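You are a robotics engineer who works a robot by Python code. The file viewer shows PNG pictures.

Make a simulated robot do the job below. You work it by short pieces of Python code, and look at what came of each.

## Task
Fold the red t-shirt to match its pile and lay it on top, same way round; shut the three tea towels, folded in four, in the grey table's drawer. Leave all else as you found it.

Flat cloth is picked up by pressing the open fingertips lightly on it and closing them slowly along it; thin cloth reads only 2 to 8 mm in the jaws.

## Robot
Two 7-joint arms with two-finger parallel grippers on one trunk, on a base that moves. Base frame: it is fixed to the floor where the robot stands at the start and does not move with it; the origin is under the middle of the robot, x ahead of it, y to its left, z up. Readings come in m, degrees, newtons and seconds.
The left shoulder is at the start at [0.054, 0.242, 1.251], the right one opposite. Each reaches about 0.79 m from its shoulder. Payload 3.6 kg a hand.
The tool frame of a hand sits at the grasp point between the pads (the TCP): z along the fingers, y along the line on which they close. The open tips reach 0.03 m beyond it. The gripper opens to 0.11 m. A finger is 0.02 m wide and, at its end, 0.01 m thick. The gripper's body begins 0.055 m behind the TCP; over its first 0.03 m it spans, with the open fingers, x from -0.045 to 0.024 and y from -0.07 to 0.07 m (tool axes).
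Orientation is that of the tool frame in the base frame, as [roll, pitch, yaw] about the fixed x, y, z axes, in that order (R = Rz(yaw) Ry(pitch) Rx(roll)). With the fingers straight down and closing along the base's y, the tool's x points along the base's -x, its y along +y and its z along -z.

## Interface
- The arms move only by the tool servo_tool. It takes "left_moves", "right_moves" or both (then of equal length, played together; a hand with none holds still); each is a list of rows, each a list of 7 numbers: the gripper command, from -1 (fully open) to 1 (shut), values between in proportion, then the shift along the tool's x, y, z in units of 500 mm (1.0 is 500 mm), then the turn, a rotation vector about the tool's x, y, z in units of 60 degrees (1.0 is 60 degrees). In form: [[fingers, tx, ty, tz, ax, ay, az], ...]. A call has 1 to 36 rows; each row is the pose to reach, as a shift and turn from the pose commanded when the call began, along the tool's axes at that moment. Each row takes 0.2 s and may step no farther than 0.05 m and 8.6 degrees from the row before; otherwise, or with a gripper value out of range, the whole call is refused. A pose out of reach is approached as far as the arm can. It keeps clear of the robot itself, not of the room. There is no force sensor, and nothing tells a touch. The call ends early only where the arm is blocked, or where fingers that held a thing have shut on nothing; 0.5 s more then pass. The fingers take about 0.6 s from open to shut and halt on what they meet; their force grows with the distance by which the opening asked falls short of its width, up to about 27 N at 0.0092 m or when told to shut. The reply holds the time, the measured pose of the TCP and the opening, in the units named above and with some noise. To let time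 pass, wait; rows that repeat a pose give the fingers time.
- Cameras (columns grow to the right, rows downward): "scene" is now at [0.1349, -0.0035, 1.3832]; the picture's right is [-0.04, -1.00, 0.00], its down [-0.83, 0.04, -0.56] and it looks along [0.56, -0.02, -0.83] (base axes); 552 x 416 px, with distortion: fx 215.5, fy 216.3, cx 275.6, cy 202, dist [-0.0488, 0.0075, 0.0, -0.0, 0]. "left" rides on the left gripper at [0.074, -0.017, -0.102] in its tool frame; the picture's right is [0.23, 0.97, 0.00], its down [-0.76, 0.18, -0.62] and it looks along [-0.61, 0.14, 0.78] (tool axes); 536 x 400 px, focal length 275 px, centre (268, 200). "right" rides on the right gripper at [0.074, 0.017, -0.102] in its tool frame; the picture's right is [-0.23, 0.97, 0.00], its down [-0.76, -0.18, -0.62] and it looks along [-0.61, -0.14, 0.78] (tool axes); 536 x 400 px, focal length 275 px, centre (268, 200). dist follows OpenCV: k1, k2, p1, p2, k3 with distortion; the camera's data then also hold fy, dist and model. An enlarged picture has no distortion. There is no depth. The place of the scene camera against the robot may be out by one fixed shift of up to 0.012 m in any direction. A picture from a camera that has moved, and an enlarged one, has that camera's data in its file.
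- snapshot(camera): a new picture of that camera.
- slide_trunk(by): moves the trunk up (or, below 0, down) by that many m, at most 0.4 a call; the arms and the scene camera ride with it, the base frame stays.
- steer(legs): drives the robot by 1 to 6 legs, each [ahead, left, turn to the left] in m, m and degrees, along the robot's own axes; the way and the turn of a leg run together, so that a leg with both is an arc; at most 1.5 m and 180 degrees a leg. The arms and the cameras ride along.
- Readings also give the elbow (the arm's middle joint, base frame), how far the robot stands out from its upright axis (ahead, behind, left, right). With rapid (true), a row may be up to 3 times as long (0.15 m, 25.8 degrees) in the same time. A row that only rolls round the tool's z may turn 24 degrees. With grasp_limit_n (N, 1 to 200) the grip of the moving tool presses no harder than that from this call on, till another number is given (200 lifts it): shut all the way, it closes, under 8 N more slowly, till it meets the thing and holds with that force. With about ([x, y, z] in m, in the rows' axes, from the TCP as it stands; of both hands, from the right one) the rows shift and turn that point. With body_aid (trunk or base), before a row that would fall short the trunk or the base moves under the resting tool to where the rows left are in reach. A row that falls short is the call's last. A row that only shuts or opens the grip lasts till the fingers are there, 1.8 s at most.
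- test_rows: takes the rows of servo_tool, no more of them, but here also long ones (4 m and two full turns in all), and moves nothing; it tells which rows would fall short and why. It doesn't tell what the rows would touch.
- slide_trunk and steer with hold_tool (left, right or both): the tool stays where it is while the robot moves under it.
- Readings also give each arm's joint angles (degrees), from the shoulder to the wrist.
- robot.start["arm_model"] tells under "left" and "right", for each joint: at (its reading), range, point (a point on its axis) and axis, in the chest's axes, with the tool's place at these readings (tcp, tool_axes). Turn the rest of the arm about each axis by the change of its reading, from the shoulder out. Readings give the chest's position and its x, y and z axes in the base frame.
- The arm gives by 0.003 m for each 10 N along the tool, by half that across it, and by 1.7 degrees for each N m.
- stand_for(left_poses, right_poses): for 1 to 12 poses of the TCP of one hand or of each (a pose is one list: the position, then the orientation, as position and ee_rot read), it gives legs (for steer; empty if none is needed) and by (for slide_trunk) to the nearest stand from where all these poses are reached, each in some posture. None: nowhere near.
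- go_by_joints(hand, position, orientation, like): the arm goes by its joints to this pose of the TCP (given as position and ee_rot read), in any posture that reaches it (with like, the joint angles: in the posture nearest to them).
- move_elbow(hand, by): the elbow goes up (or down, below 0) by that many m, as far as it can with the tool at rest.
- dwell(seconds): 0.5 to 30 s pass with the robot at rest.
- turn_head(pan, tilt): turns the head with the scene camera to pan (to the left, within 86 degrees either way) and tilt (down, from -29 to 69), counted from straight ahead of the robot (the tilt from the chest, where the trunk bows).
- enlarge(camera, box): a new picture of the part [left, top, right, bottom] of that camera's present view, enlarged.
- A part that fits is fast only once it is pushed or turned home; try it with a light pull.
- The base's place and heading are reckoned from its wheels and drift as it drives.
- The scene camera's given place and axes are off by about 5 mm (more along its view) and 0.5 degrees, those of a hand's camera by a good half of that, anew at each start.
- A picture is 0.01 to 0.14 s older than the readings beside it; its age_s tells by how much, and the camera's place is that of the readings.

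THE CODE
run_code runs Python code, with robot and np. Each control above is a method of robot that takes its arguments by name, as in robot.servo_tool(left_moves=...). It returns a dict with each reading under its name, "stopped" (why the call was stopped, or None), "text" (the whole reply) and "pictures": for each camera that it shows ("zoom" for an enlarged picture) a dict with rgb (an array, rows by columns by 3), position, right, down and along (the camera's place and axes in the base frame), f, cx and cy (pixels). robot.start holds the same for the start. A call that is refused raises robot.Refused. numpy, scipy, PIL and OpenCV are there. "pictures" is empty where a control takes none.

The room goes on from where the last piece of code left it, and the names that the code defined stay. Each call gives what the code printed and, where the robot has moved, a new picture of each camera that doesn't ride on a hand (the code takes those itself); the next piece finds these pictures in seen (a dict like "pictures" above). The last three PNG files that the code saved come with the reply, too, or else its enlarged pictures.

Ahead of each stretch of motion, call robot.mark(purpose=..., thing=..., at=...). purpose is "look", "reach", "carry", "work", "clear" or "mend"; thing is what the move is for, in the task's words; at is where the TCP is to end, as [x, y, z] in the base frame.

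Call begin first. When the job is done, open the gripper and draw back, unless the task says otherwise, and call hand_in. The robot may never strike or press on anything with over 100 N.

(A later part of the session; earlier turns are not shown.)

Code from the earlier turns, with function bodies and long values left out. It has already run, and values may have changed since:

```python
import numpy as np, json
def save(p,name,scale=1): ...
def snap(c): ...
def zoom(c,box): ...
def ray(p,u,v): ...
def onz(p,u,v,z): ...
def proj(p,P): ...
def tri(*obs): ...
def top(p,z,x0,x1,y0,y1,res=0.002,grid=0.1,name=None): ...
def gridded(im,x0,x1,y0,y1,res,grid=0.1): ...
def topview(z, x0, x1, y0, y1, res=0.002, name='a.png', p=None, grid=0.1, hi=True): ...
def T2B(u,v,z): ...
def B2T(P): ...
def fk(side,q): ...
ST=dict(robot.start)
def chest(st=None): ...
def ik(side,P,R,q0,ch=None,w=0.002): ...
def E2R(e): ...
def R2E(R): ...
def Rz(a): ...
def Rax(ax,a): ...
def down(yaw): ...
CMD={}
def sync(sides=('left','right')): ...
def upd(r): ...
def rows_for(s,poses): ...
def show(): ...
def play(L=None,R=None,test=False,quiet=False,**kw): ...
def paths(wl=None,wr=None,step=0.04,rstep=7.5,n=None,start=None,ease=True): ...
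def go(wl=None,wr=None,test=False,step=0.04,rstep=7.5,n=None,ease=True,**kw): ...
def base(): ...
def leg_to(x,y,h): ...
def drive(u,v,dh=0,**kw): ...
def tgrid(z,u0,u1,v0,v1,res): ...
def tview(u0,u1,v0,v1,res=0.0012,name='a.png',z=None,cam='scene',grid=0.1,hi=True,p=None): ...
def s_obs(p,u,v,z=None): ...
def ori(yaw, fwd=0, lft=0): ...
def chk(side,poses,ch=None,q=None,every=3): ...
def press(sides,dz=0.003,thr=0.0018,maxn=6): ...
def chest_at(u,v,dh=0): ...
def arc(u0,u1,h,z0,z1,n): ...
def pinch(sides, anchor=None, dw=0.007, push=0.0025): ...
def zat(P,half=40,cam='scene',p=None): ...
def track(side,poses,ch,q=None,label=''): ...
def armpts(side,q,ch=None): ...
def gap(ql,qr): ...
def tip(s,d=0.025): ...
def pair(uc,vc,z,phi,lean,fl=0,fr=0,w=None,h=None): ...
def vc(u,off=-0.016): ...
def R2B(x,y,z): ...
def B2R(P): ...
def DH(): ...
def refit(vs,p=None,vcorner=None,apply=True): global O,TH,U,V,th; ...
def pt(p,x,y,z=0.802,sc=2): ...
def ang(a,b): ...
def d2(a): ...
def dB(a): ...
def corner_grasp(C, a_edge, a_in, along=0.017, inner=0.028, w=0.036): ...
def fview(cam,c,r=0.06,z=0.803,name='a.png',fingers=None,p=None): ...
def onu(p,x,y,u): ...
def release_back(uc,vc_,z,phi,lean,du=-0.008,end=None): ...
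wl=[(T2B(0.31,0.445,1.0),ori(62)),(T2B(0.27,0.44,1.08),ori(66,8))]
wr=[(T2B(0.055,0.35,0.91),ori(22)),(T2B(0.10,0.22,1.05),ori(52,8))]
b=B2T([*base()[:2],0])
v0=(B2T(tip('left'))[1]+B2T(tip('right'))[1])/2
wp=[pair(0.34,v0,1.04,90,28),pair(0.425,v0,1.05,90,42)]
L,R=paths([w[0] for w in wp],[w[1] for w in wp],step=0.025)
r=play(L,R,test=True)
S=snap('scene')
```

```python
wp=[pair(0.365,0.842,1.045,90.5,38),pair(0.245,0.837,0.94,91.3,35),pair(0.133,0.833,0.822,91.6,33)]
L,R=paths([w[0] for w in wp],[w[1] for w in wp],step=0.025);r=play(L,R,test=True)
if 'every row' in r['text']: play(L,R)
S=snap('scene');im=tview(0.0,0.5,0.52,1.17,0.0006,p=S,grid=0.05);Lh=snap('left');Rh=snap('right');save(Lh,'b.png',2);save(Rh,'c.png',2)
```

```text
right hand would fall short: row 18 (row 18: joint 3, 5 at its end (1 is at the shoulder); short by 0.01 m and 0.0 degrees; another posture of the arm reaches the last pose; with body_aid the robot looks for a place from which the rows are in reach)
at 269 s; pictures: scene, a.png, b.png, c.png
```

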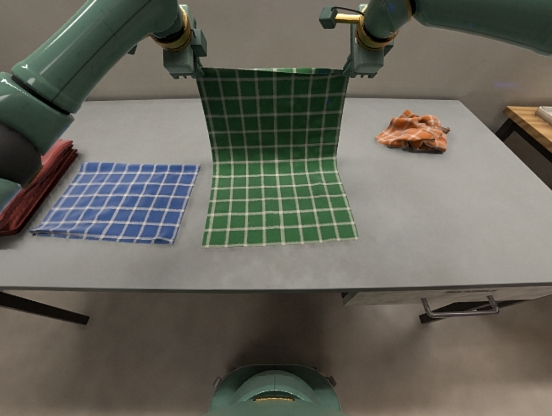

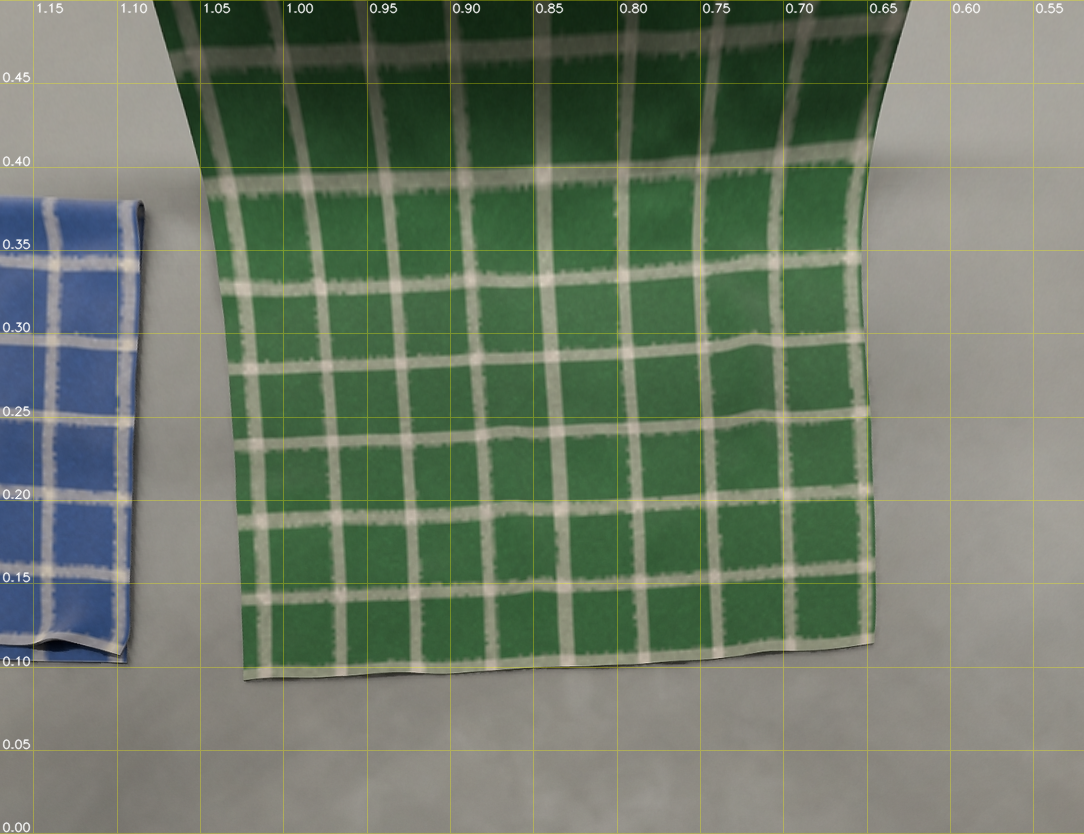

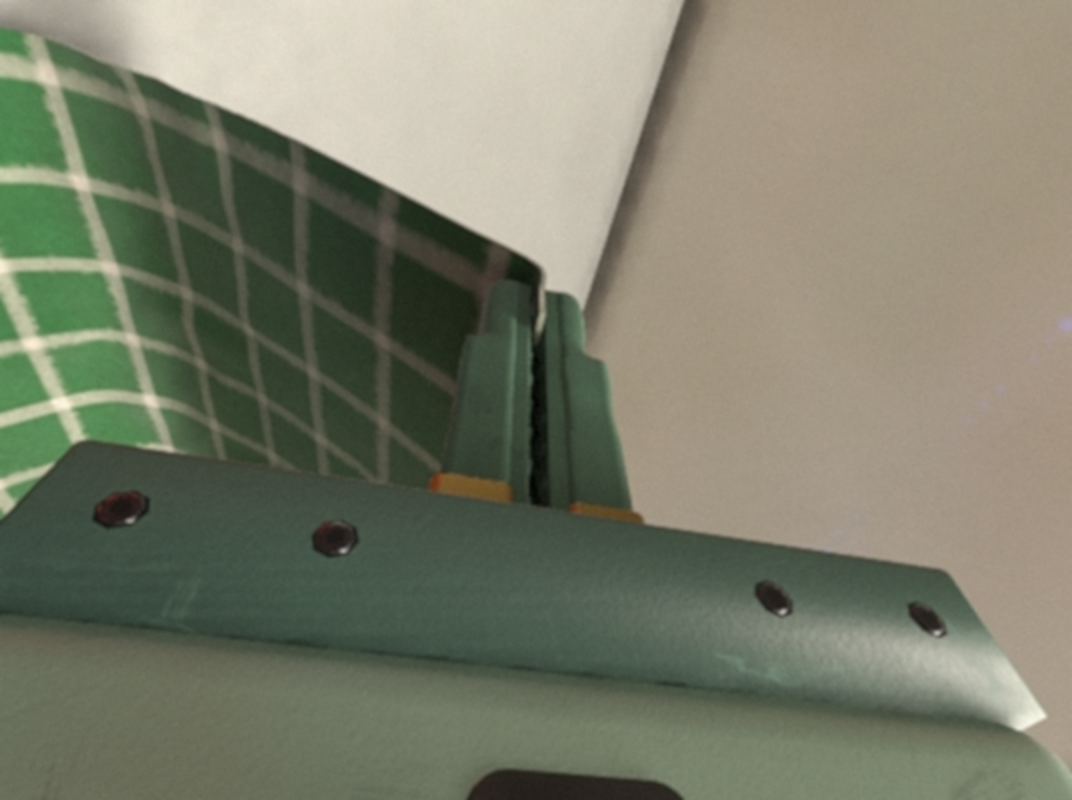

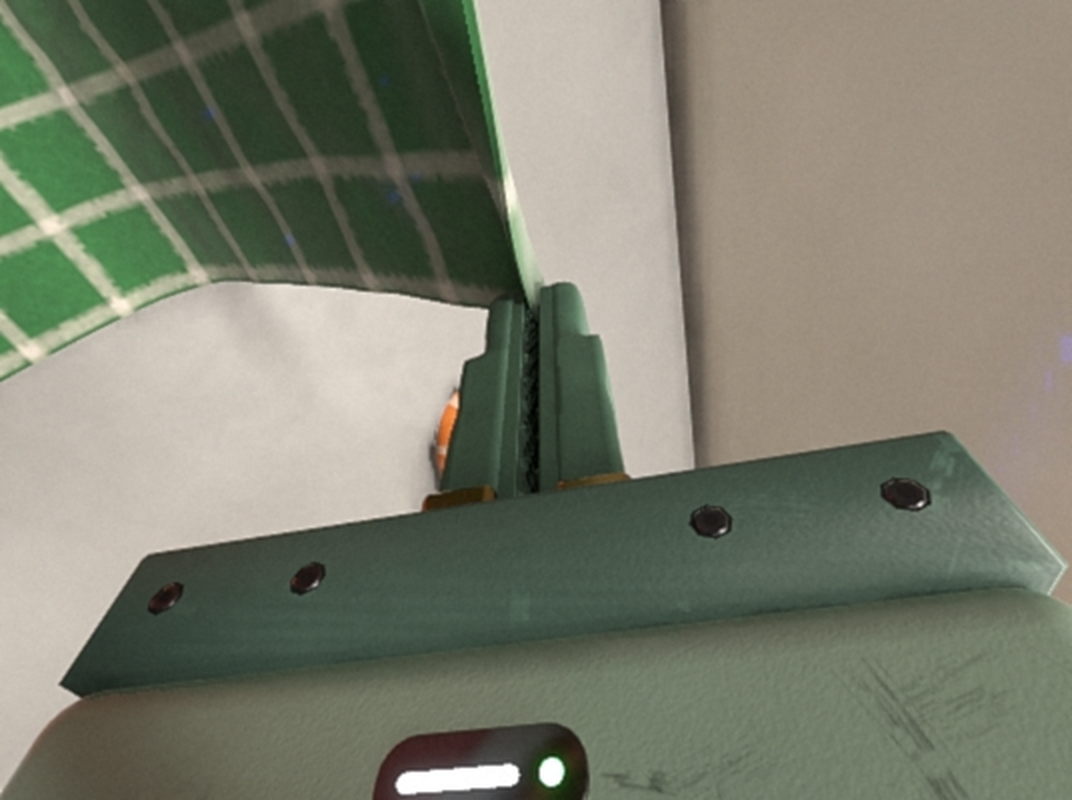

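```python
wp=[pair(0.365,0.842,1.045,90.5,36),pair(0.245,0.837,0.94,91.3,30),pair(0.133,0.833,0.822,91.6,26)]
L,R=paths([w[0] for w in wp],[w[1] for w in wp],step=0.025);r=play(L,R,test=True)
if 'every row' in r['text']: play(L,R)
S=snap('scene');im=tview(0.0,0.5,0.52,1.17,0.0006,p=S,grid=0.05);Lh=snap('left');Rh=snap('right');save(Lh,'b.png',1);save(Rh,'c.png',1)
```

```text
every row is in reach
left B [0.8509 0.5436 0.8445] T [0.1165 1.0069 0.8445] rot [153.8, 0.1, 79.4] w 0.0019 err [-0.6  0.4  0. ] q [66.1, 44.2, -76.9, 132.1, 75.3, -115.4, 30.8]
right B [0.7868 0.2015 0.8451] T [0.1259 0.659  0.8451] rot [153.8, 0.2, 79.6] w 0.0025 err [-1.   0.4  0.6] q [107.1, 46.8, -121.6, 131.7, -157.5, 79.9, -16.5]
at 273 s; pictures: scene, a.png, b.png, c.png
```

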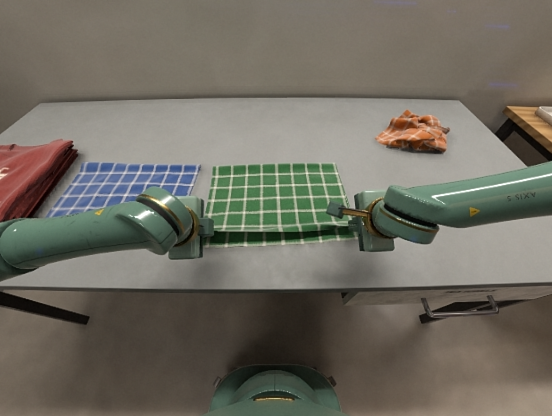

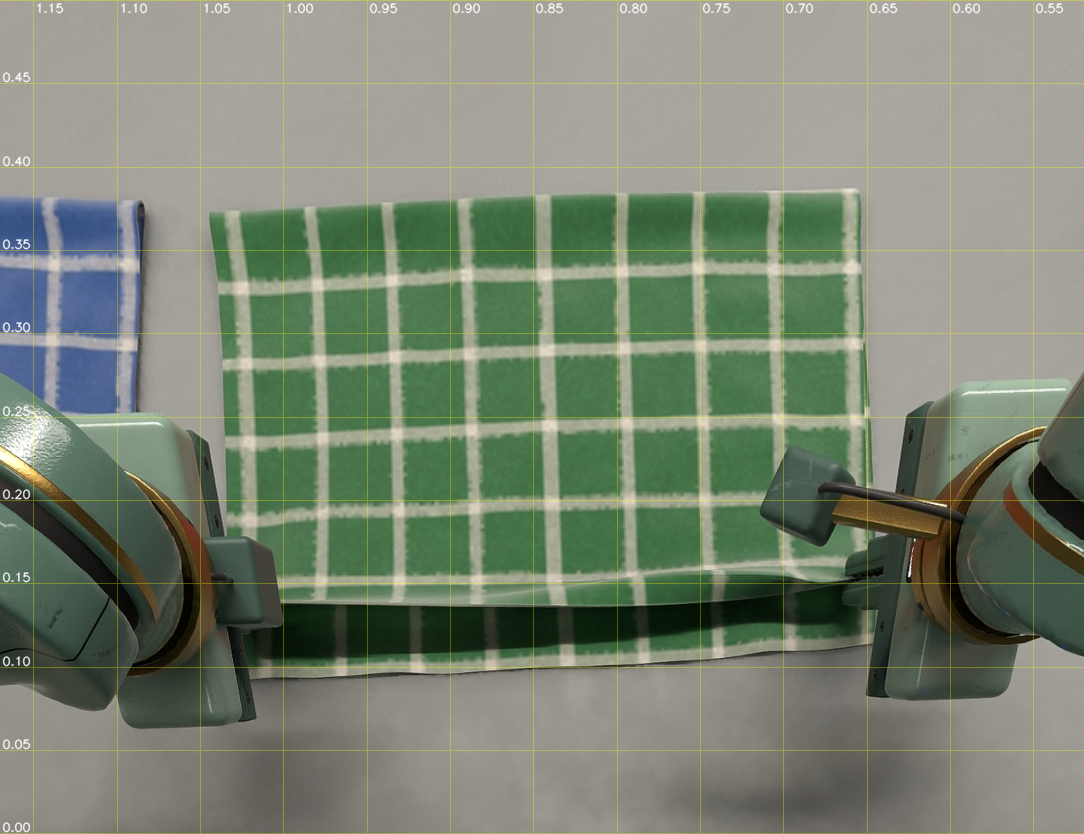

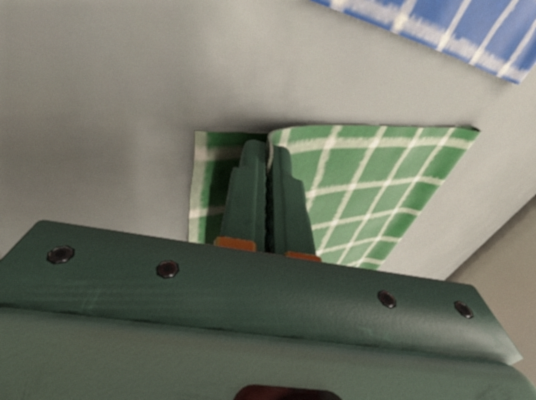

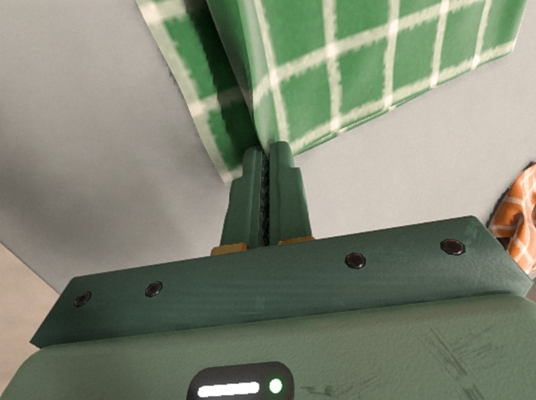

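```python
L,R=release_back(0.133,0.833,0.822,91.9,26,du=-0.009)
L2_,R2_=paths([(T2B(0.08,1.05,0.96),ori(90,3),0.036),(T2B(0.07,1.18,1.0),ori(100),0.036)],[(T2B(0.09,0.60,0.96),ori(90,3),0.036),(T2B(0.08,0.50,1.0),ori(100),0.036)],start={'left':L[-1],'right':R[-1]})
r=play(L+L2_,R+R2_,test=True)
if 'every row' in r['text']:
    play(L[:2],R[:2],quiet=True)
    robot.mark(purpose='clear',thing='green tea towel',at=list(L2_[-1][0]))
    play(L[2:]+L2_,R[2:]+R2_)
S=snap('scene');im=tview(0.0,0.5,0.52,1.17,0.0006,p=S,grid=0.05)
Zo=zat(T2B(0.54,0.34,0.82),50);save(Zo,'b.png',2)
```

```text
every row is in reach
left B [0.8411 0.7236 1.0003] T [0.069  1.1808 1.0003] rot [179.9, 0.1, 87.6] w 0.034 err [-0.8  1.   0.3] q [93.9, 75.9, -68.1, 127.9, 143.2, -128.1, 18.2]
right B [0.7069 0.0563 0.9999] T [0.0783 0.5002 0.9999] rot [180.0, -0.1, 88.0] w 0.0367 err [-1.6  0.6 -0.1] q [140.7, 75.1, -121.0, 124.1, -113.9, 110.2, -89.8]
at 277 s; pictures: scene, a.png, b.png
```

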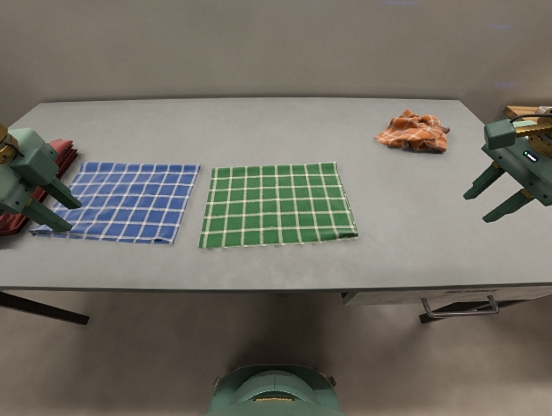

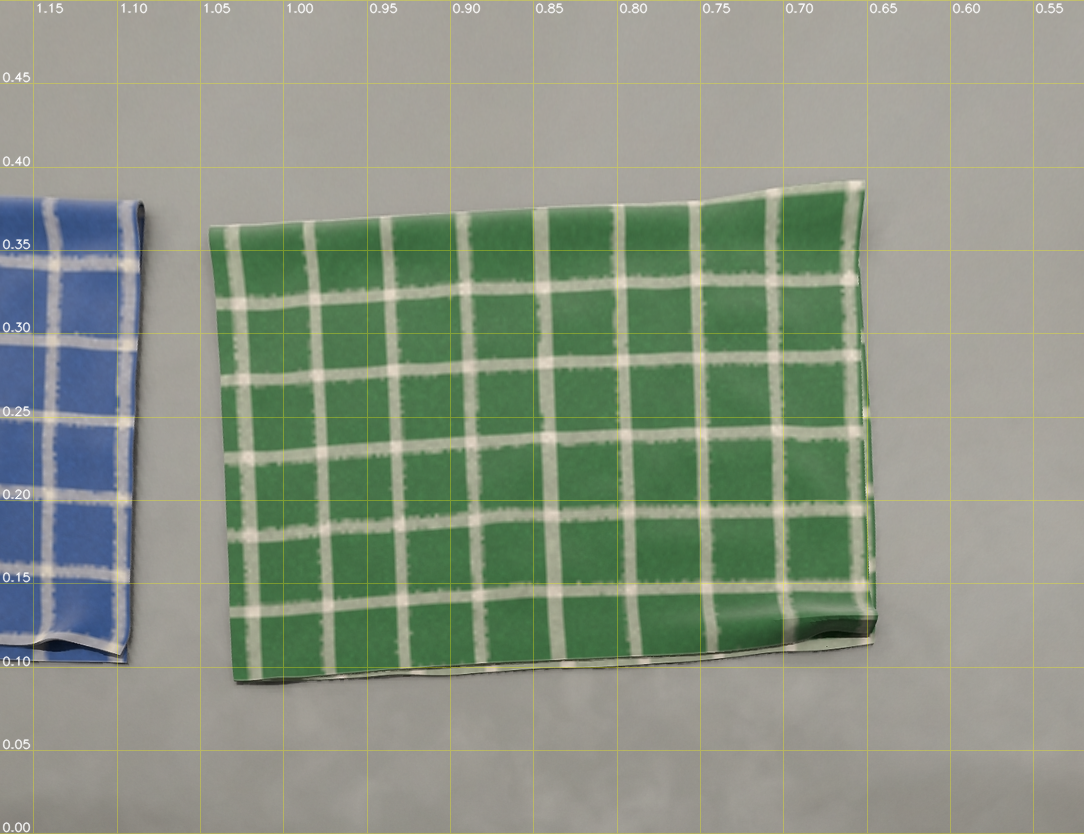

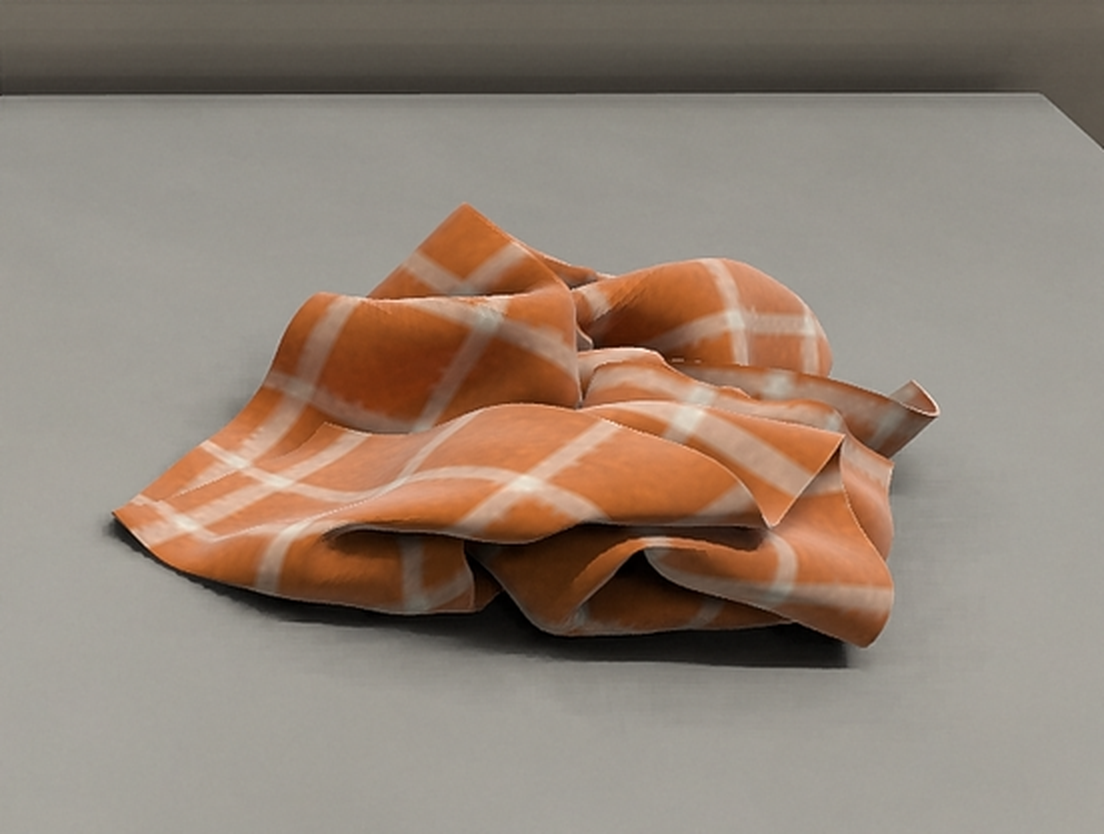

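```python
robot.mark(purpose='reach',thing='orange tea towel',at=list(T2B(0.51,0.25,0.84)))
drive(-0.265,0.42,0)
S=snap('scene');refit(np.arange(0.05,0.62,0.03),S)
im=tview(-0.15,0.8,0.0,0.8,0.001,p=S,z=0.80)
Zo=zat(T2B(0.53,0.33,0.82),48);save(Zo,'b.png',2);Zo2=zat(T2B(0.52,0.26,0.82),25);save(Zo2,'c.png',2);print(B2T([*base()[:2],0]),DH())
```

```text
leg [ 0.059 -0.427  0.243] stopped None base T [-0.26   0.404  0.   ] dh -0.0
edge fit: u0 0.0002, turn 0.06 deg, n 19/19, res 0.0004
[-0.25941918  0.40454101  0.        ] -0.09982096160517528
at 280 s; pictures: scene, a.png, b.png, c.png
```

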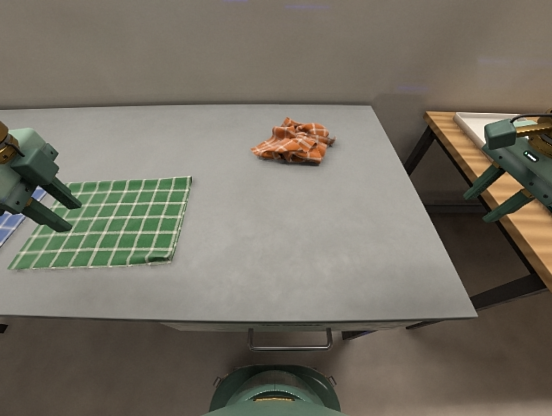

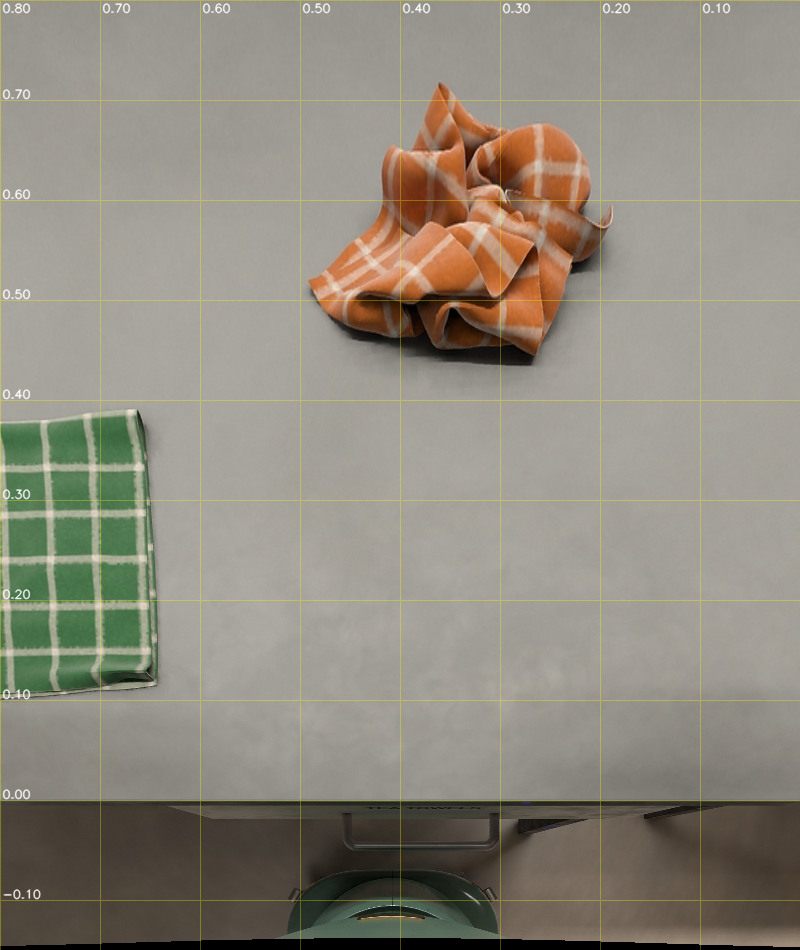

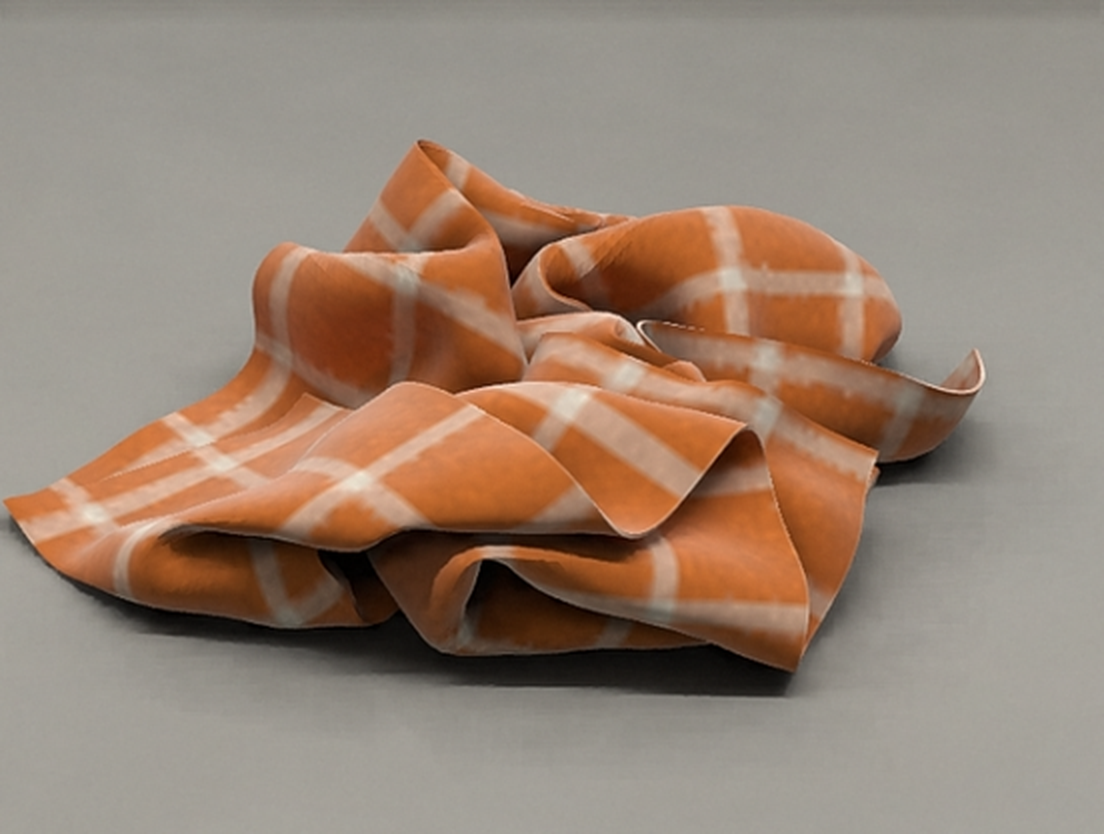

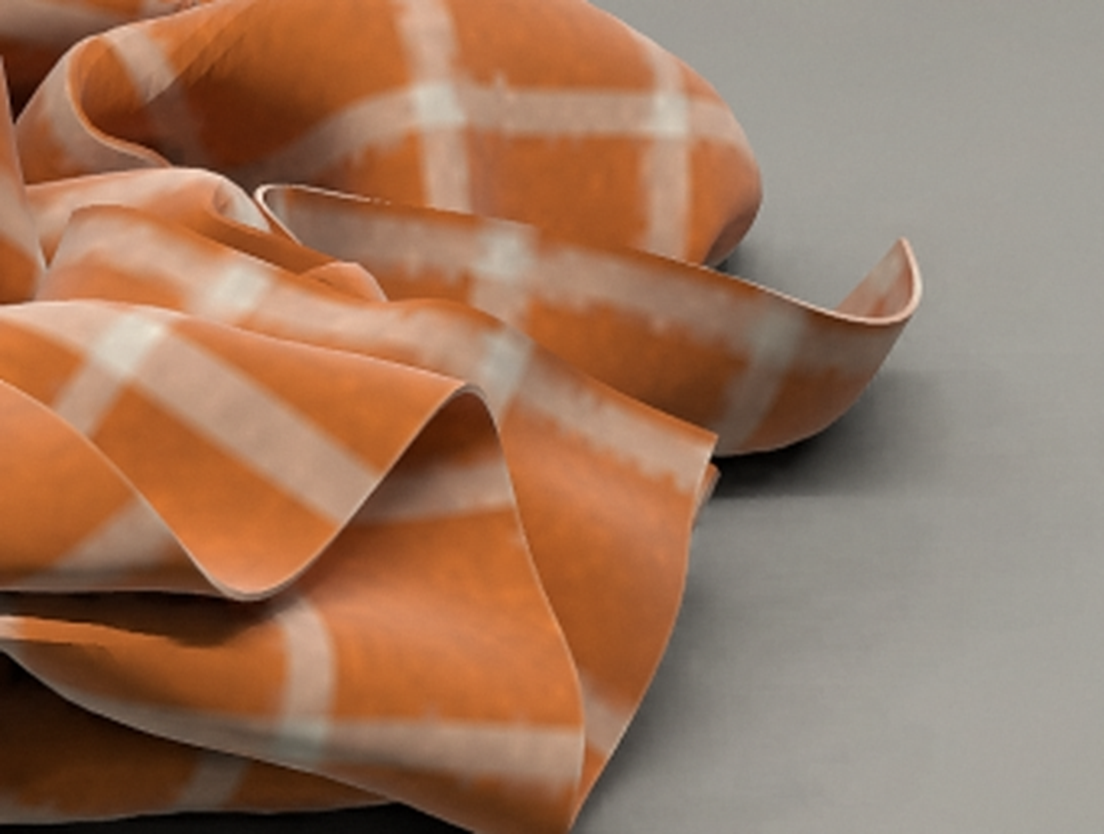

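```python
_,R=paths(None,[(T2B(0.28,0.17,1.0),ori(50,10),0.036),(T2B(0.46,0.235,0.925),ori(0,28),0.036)],step=0.04)
qr=chk('right',R,every=5);r=play(None,R,test=True)
if 'every row' in r['text']: play(None,R)
Rh=snap('right');save(Rh,'a.png',2);Zr=zat(T2B(0.51,0.25,0.82),110,'right');save(Zr,'b.png',2)
```

```text
right 0 [0.15 0.07 1.  ] [ 139.   74. -120.  123. -113.  109.  -86.] 0.0 0.0
right 5 [0.24 0.15 1.  ] [ 127.   54. -111.  111. -111.   96.  -38.] 0.0 0.0
right 10 [0.35 0.2  0.98] [ 115.   38. -104.   90. -117.   86.   -1.] 0.0 0.0
right 15 [0.46 0.23 0.92] [ 102.   22.  -99.   62. -125.   73.   25.] 0.0 0.0
every row is in reach
left B [0.8069 0.2785 1.    ] T [0.1299 0.7384 1.    ] rot [179.9, 0.1, 87.8] w 0.034 err [ 0.3 -0.5  0. ] q [94.0, 75.9, -68.1, 127.9, 143.3, -128.2, 18.4]
right B [ 1.0248 -0.284   0.9254] T [0.4608 0.234  0.9254] rot [-180.0, -27.9, -12.0] w 0.0367 err [ 0.6 -1.1  0.4] q [102.8, 21.9, -99.5, 61.7, -124.6, 72.6, 25.3]
at 284 s; pictures: scene, a.png, b.png
```

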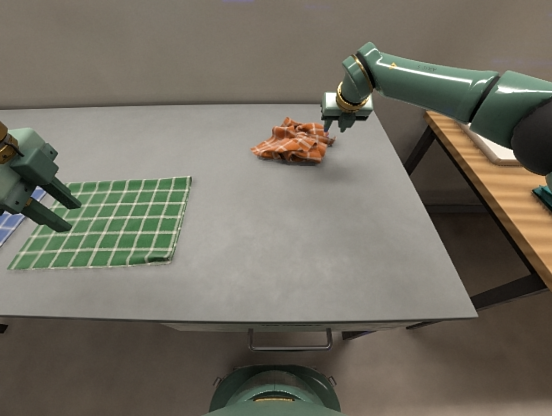

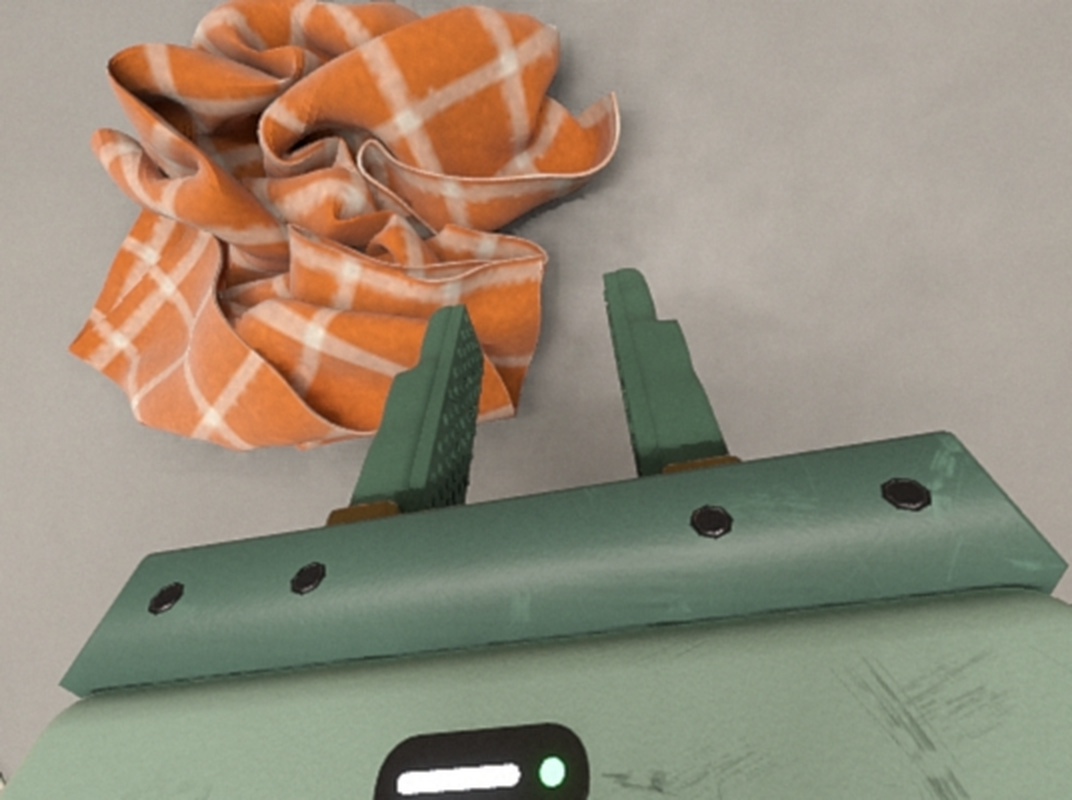

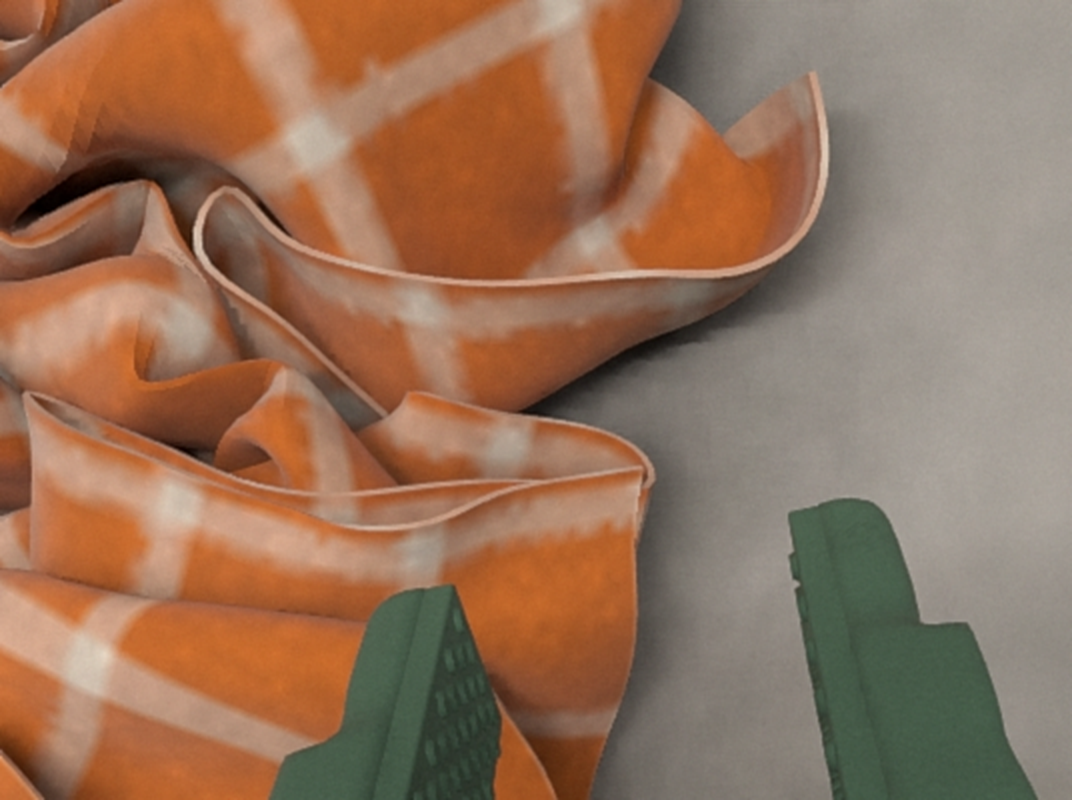

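```python
for n,a,b in(('loop',(Zo,797/2,672/2),(Rh,513/2,417/2)),('D',(Zo2,716/2,436/2),(Zr,643/2,468/2)),('A',(Zo2,903/2,237/2),(Zr,812/2,72/2)),('edge1',(Zo2,612/2,740/2),(Zr,615/2,720/2)),('loopstripe',(Zo2,582/2,755/2),(Rh,512/2,408/2))):
    X,e=tri(a,b);print(n,B2T(X).round(3),e)
fview('right',(0.5,0.28),r=0.12,z=0.82,p=Rh,name='a.png')
```

```text
loop [0.431 0.265 0.811] [0.0028, 0.0028]
D [0.496 0.237 0.834] [0.0039, 0.0039]
A [0.546 0.201 0.833] [0.0036, 0.0036]
edge1 [0.455 0.253 0.811] [0.0045, 0.0045]
loopstripe [0.437 0.263 0.824] [0.0035, 0.0035]
at 284 s; pictures: a.png
```

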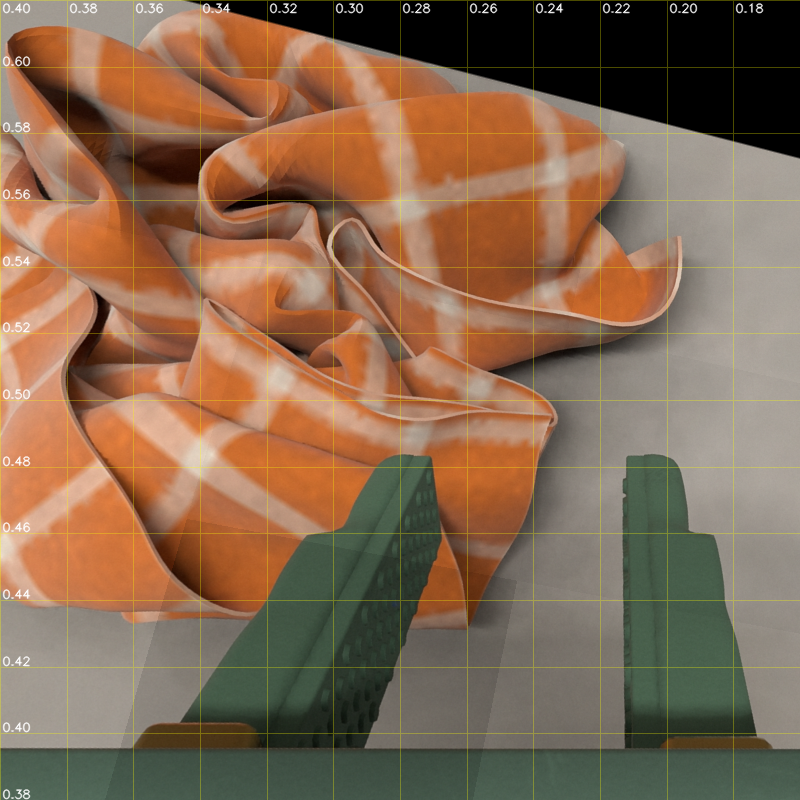

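```python
go(None,[(T2B(0.428,0.262,0.88),ori(0,24),0.042),(T2B(0.43,0.262,0.832),)],step=0.02)
save(snap('right'),'a.png',1)
pinch(['right'],None,dw=0.011,push=0.002)
if ST['right_width']>0.0012:
    robot.mark(purpose='work',thing='orange tea towel',at=list(T2B(0.10,0.24,0.86)))
    _,R=paths(None,[(T2B(0.40,0.258,0.862),ori(0,22)),(T2B(0.25,0.245,0.865),ori(0,10)),(T2B(0.10,0.24,0.855),ori(0,0))],step=0.03)
    r=play(None,R,test=True)
    if 'every row' in r['text']: play(None,R)
S=snap('scene');im=tview(0.0,0.7,0.0,0.65,0.0007,p=S,grid=0.05,name='b.png');save(snap('right'),'c.png',2)
```

```text
left B [0.807  0.2785 1.    ] T [0.13   0.7384 1.    ] rot [179.8, 0.1, 87.8] w 0.034 err [ 0.4 -0.5  0. ] q [94.1, 75.9, -68.1, 127.9, 143.3, -128.2, 18.4]
right B [ 1.0011 -0.2511  0.8325] T [0.4308 0.2612 0.8325] rot [179.9, -24.2, -12.0] w 0.0426 err [ 0.6 -0.9  0.5] q [94.3, 19.2, -101.2, 62.6, -128.4, 68.5, 33.1]
left B [0.8068 0.2785 1.    ] T [0.1298 0.7383 1.    ] rot [179.9, 0.1, 87.8] w 0.034 err [ 0.2 -0.5  0. ] q [94.0, 75.9, -68.1, 127.9, 143.3, -128.2, 18.4]
right B [ 1.0013 -0.2515  0.8324] T [0.431  0.2609 0.8324] rot [-180.0, -24.2, -12.0] w 0.0025 err [ 0.8 -1.3  0.4] q [94.2, 19.1, -101.2, 62.4, -128.3, 68.5, 33.0]
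every row is in reach
left B [0.8069 0.2785 1.    ] T [0.1299 0.7384 1.    ] rot [179.9, 0.1, 87.8] w 0.034 err [ 0.3 -0.5  0. ] q [93.9, 75.9, -68.1, 127.9, 143.1, -128.1, 18.3]
right B [ 0.6741 -0.2036  0.8553] T [0.1011 0.2391 0.8553] rot [-180.0, -0.1, -12.2] w 0.0025 err [ 0.9 -1.1  0.3] q [100.2, 45.9, -107.0, 133.5, -131.2, 92.9, 61.5]
at 301 s; pictures: scene, a.png, b.png, c.png
```

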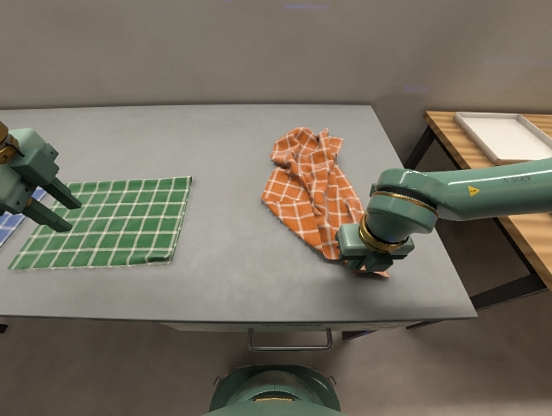

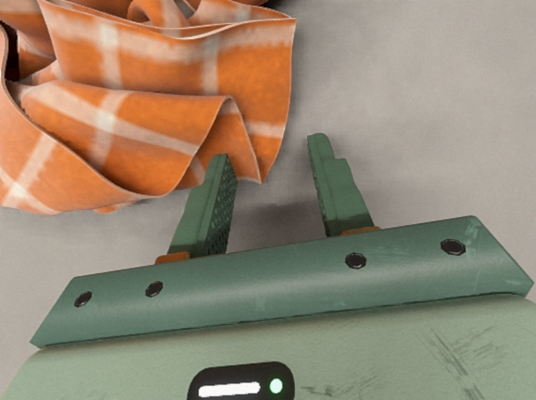

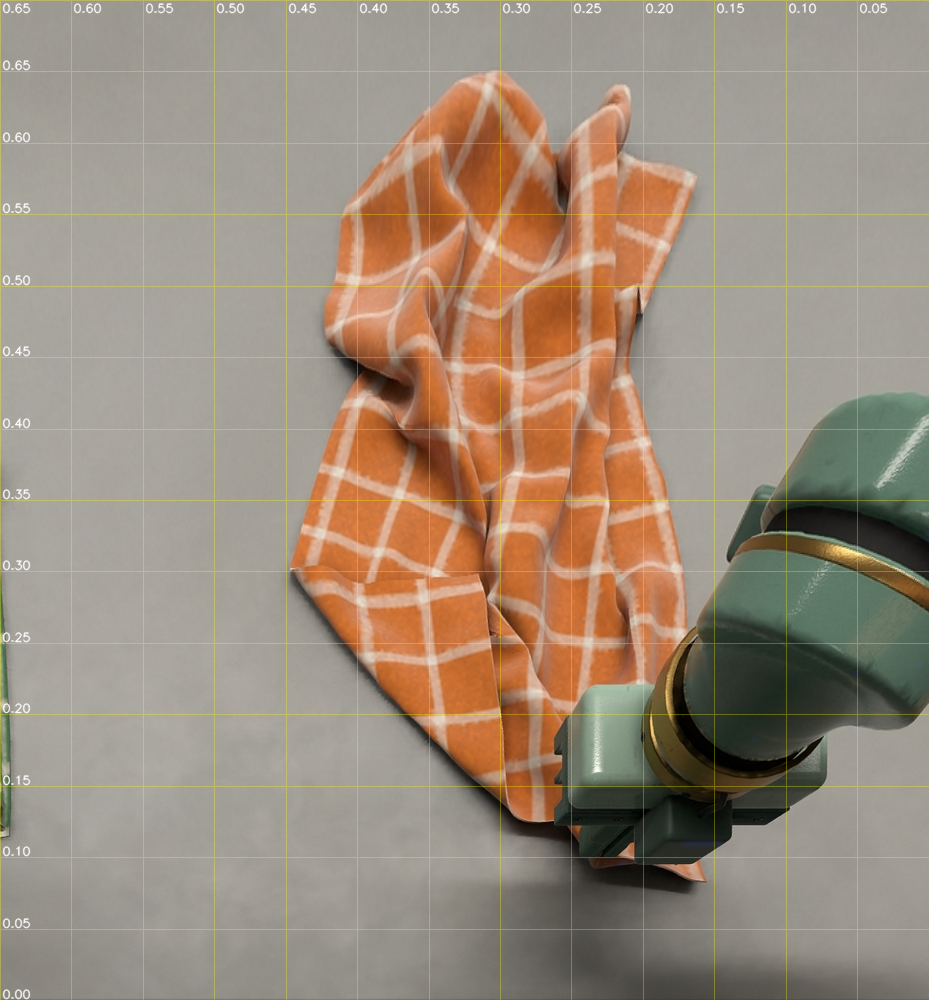

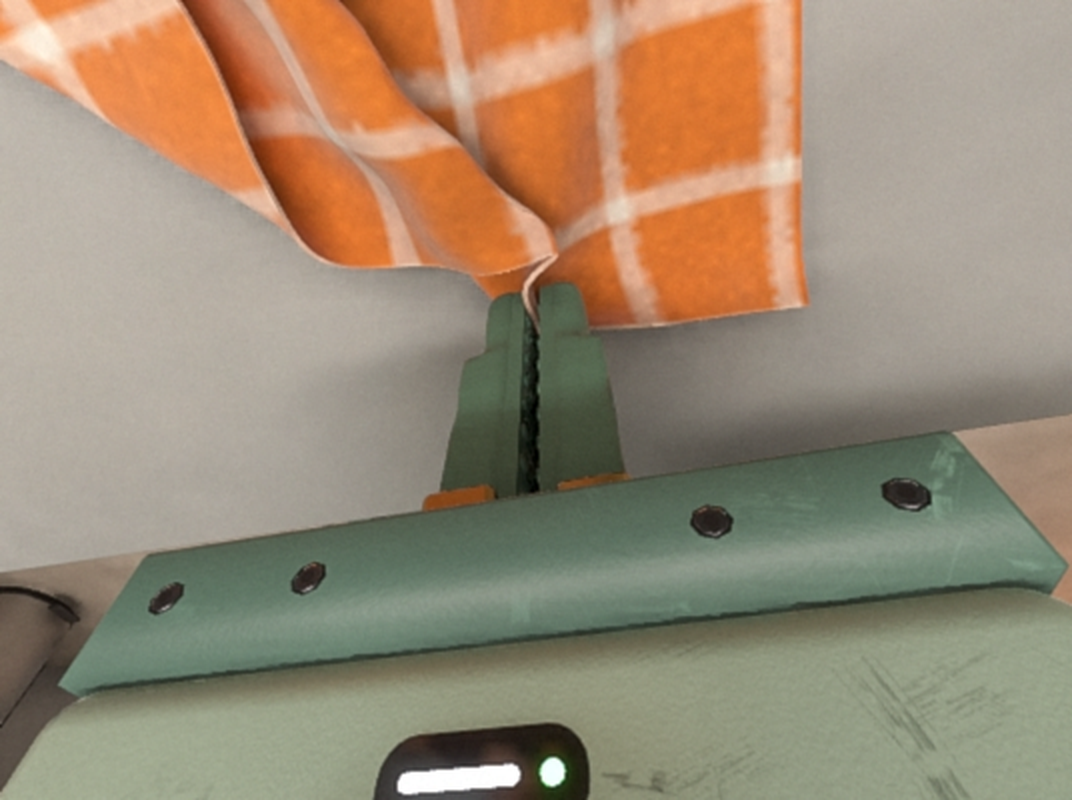

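```python
robot.mark(purpose='reach',thing='orange tea towel',at=list(T2B(0.095,0.175,0.83)))
R0_=[(T2B(0.10,0.24,0.85),ori(0),0.0),(T2B(0.099,0.24,0.846),ori(0),0.018),(T2B(0.097,0.24,0.848),ori(2),0.03),(T2B(0.093,0.238,0.862),ori(6),0.034)]
L0_=[tuple(CMD['left'])]*4
L,R=paths([(T2B(0.2,0.55,0.97),ori(55),0.034),(T2B(0.285,0.33,0.905),ori(8),0.034)],[(T2B(0.09,0.21,0.895),ori(40),0.034),(T2B(0.092,0.172,0.895),ori(88),0.034)],step=0.04,start={'left':CMD['left'],'right':R0_[-1]})
ql=chk('left',L,every=6);qr=chk('right',R,every=6);print(gap(ql,qr));r=play(L0_+L,R0_+R,test=True)
if 'every row' in r['text']: play(L0_+L,R0_+R)
Lh=snap('left');Rh=snap('right');Zl=zat(T2B(0.285,0.32,0.81),100,'left');save(Zl,'a.png',2);fview('left',(0.28,0.33),r=0.08,z=0.81,p=Lh,name='b.png');fview('right',(0.1,0.18),r=0.07,p=Rh,name='c.png')
```

```text
left 0 [0.13 0.73 1.  ] [  94.   74.  -68.  128.  143. -128.   18.] 0.0 0.0
left 6 [0.2  0.56 0.97] [  90.   38.  -70.  114.  137. -134.    1.] 0.0 0.0
left 12 [0.27 0.37 0.92] [  80.   -4.  -60.   71.  113. -141.  -46.] 0.0 0.0
left 14 [0.28 0.33 0.9 ] [  80.  -12.  -58.   57.  101. -135.  -64.] 0.0 0.0
right 0 [0.09 0.24 0.86] [ 102.   47. -108.  136. -130.   93.   55.] 0.0 0.0
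right 6 [0.09 0.21 0.89] [ 112.   52. -111.  139. -123.   91.   20.] 0.0 0.0
right 12 [0.09 0.18 0.9 ] [ 119.   58. -119.  139. -121.   88.  -26.] 0.0 0.0
right 14 [0.09 0.17 0.9 ] [ 120.   59. -121.  139. -121.   87.  -35.] 0.0 0.0
(np.float64(0.249), np.int64(35), np.int64(33))
every row is in reach
left B [ 0.8731 -0.1537  0.9045] T [0.2852 0.3296 0.9045] rot [-179.8, 0.3, -4.2] w 0.034 err [ 0.1 -0.4 -0.5] q [80.7, -12.3, -59.0, 56.9, 102.1, -134.2, -64.2]
right B [ 0.6521 -0.2691  0.8953] T [0.0933 0.1705 0.8953] rot [179.9, 0.2, 75.9] w 0.0344 err [ 0.9 -1.8  0.3] q [121.4, 59.1, -122.5, 139.3, -120.3, 86.3, -35.0]
at 305 s; pictures: scene, a.png, b.png, c.png
```

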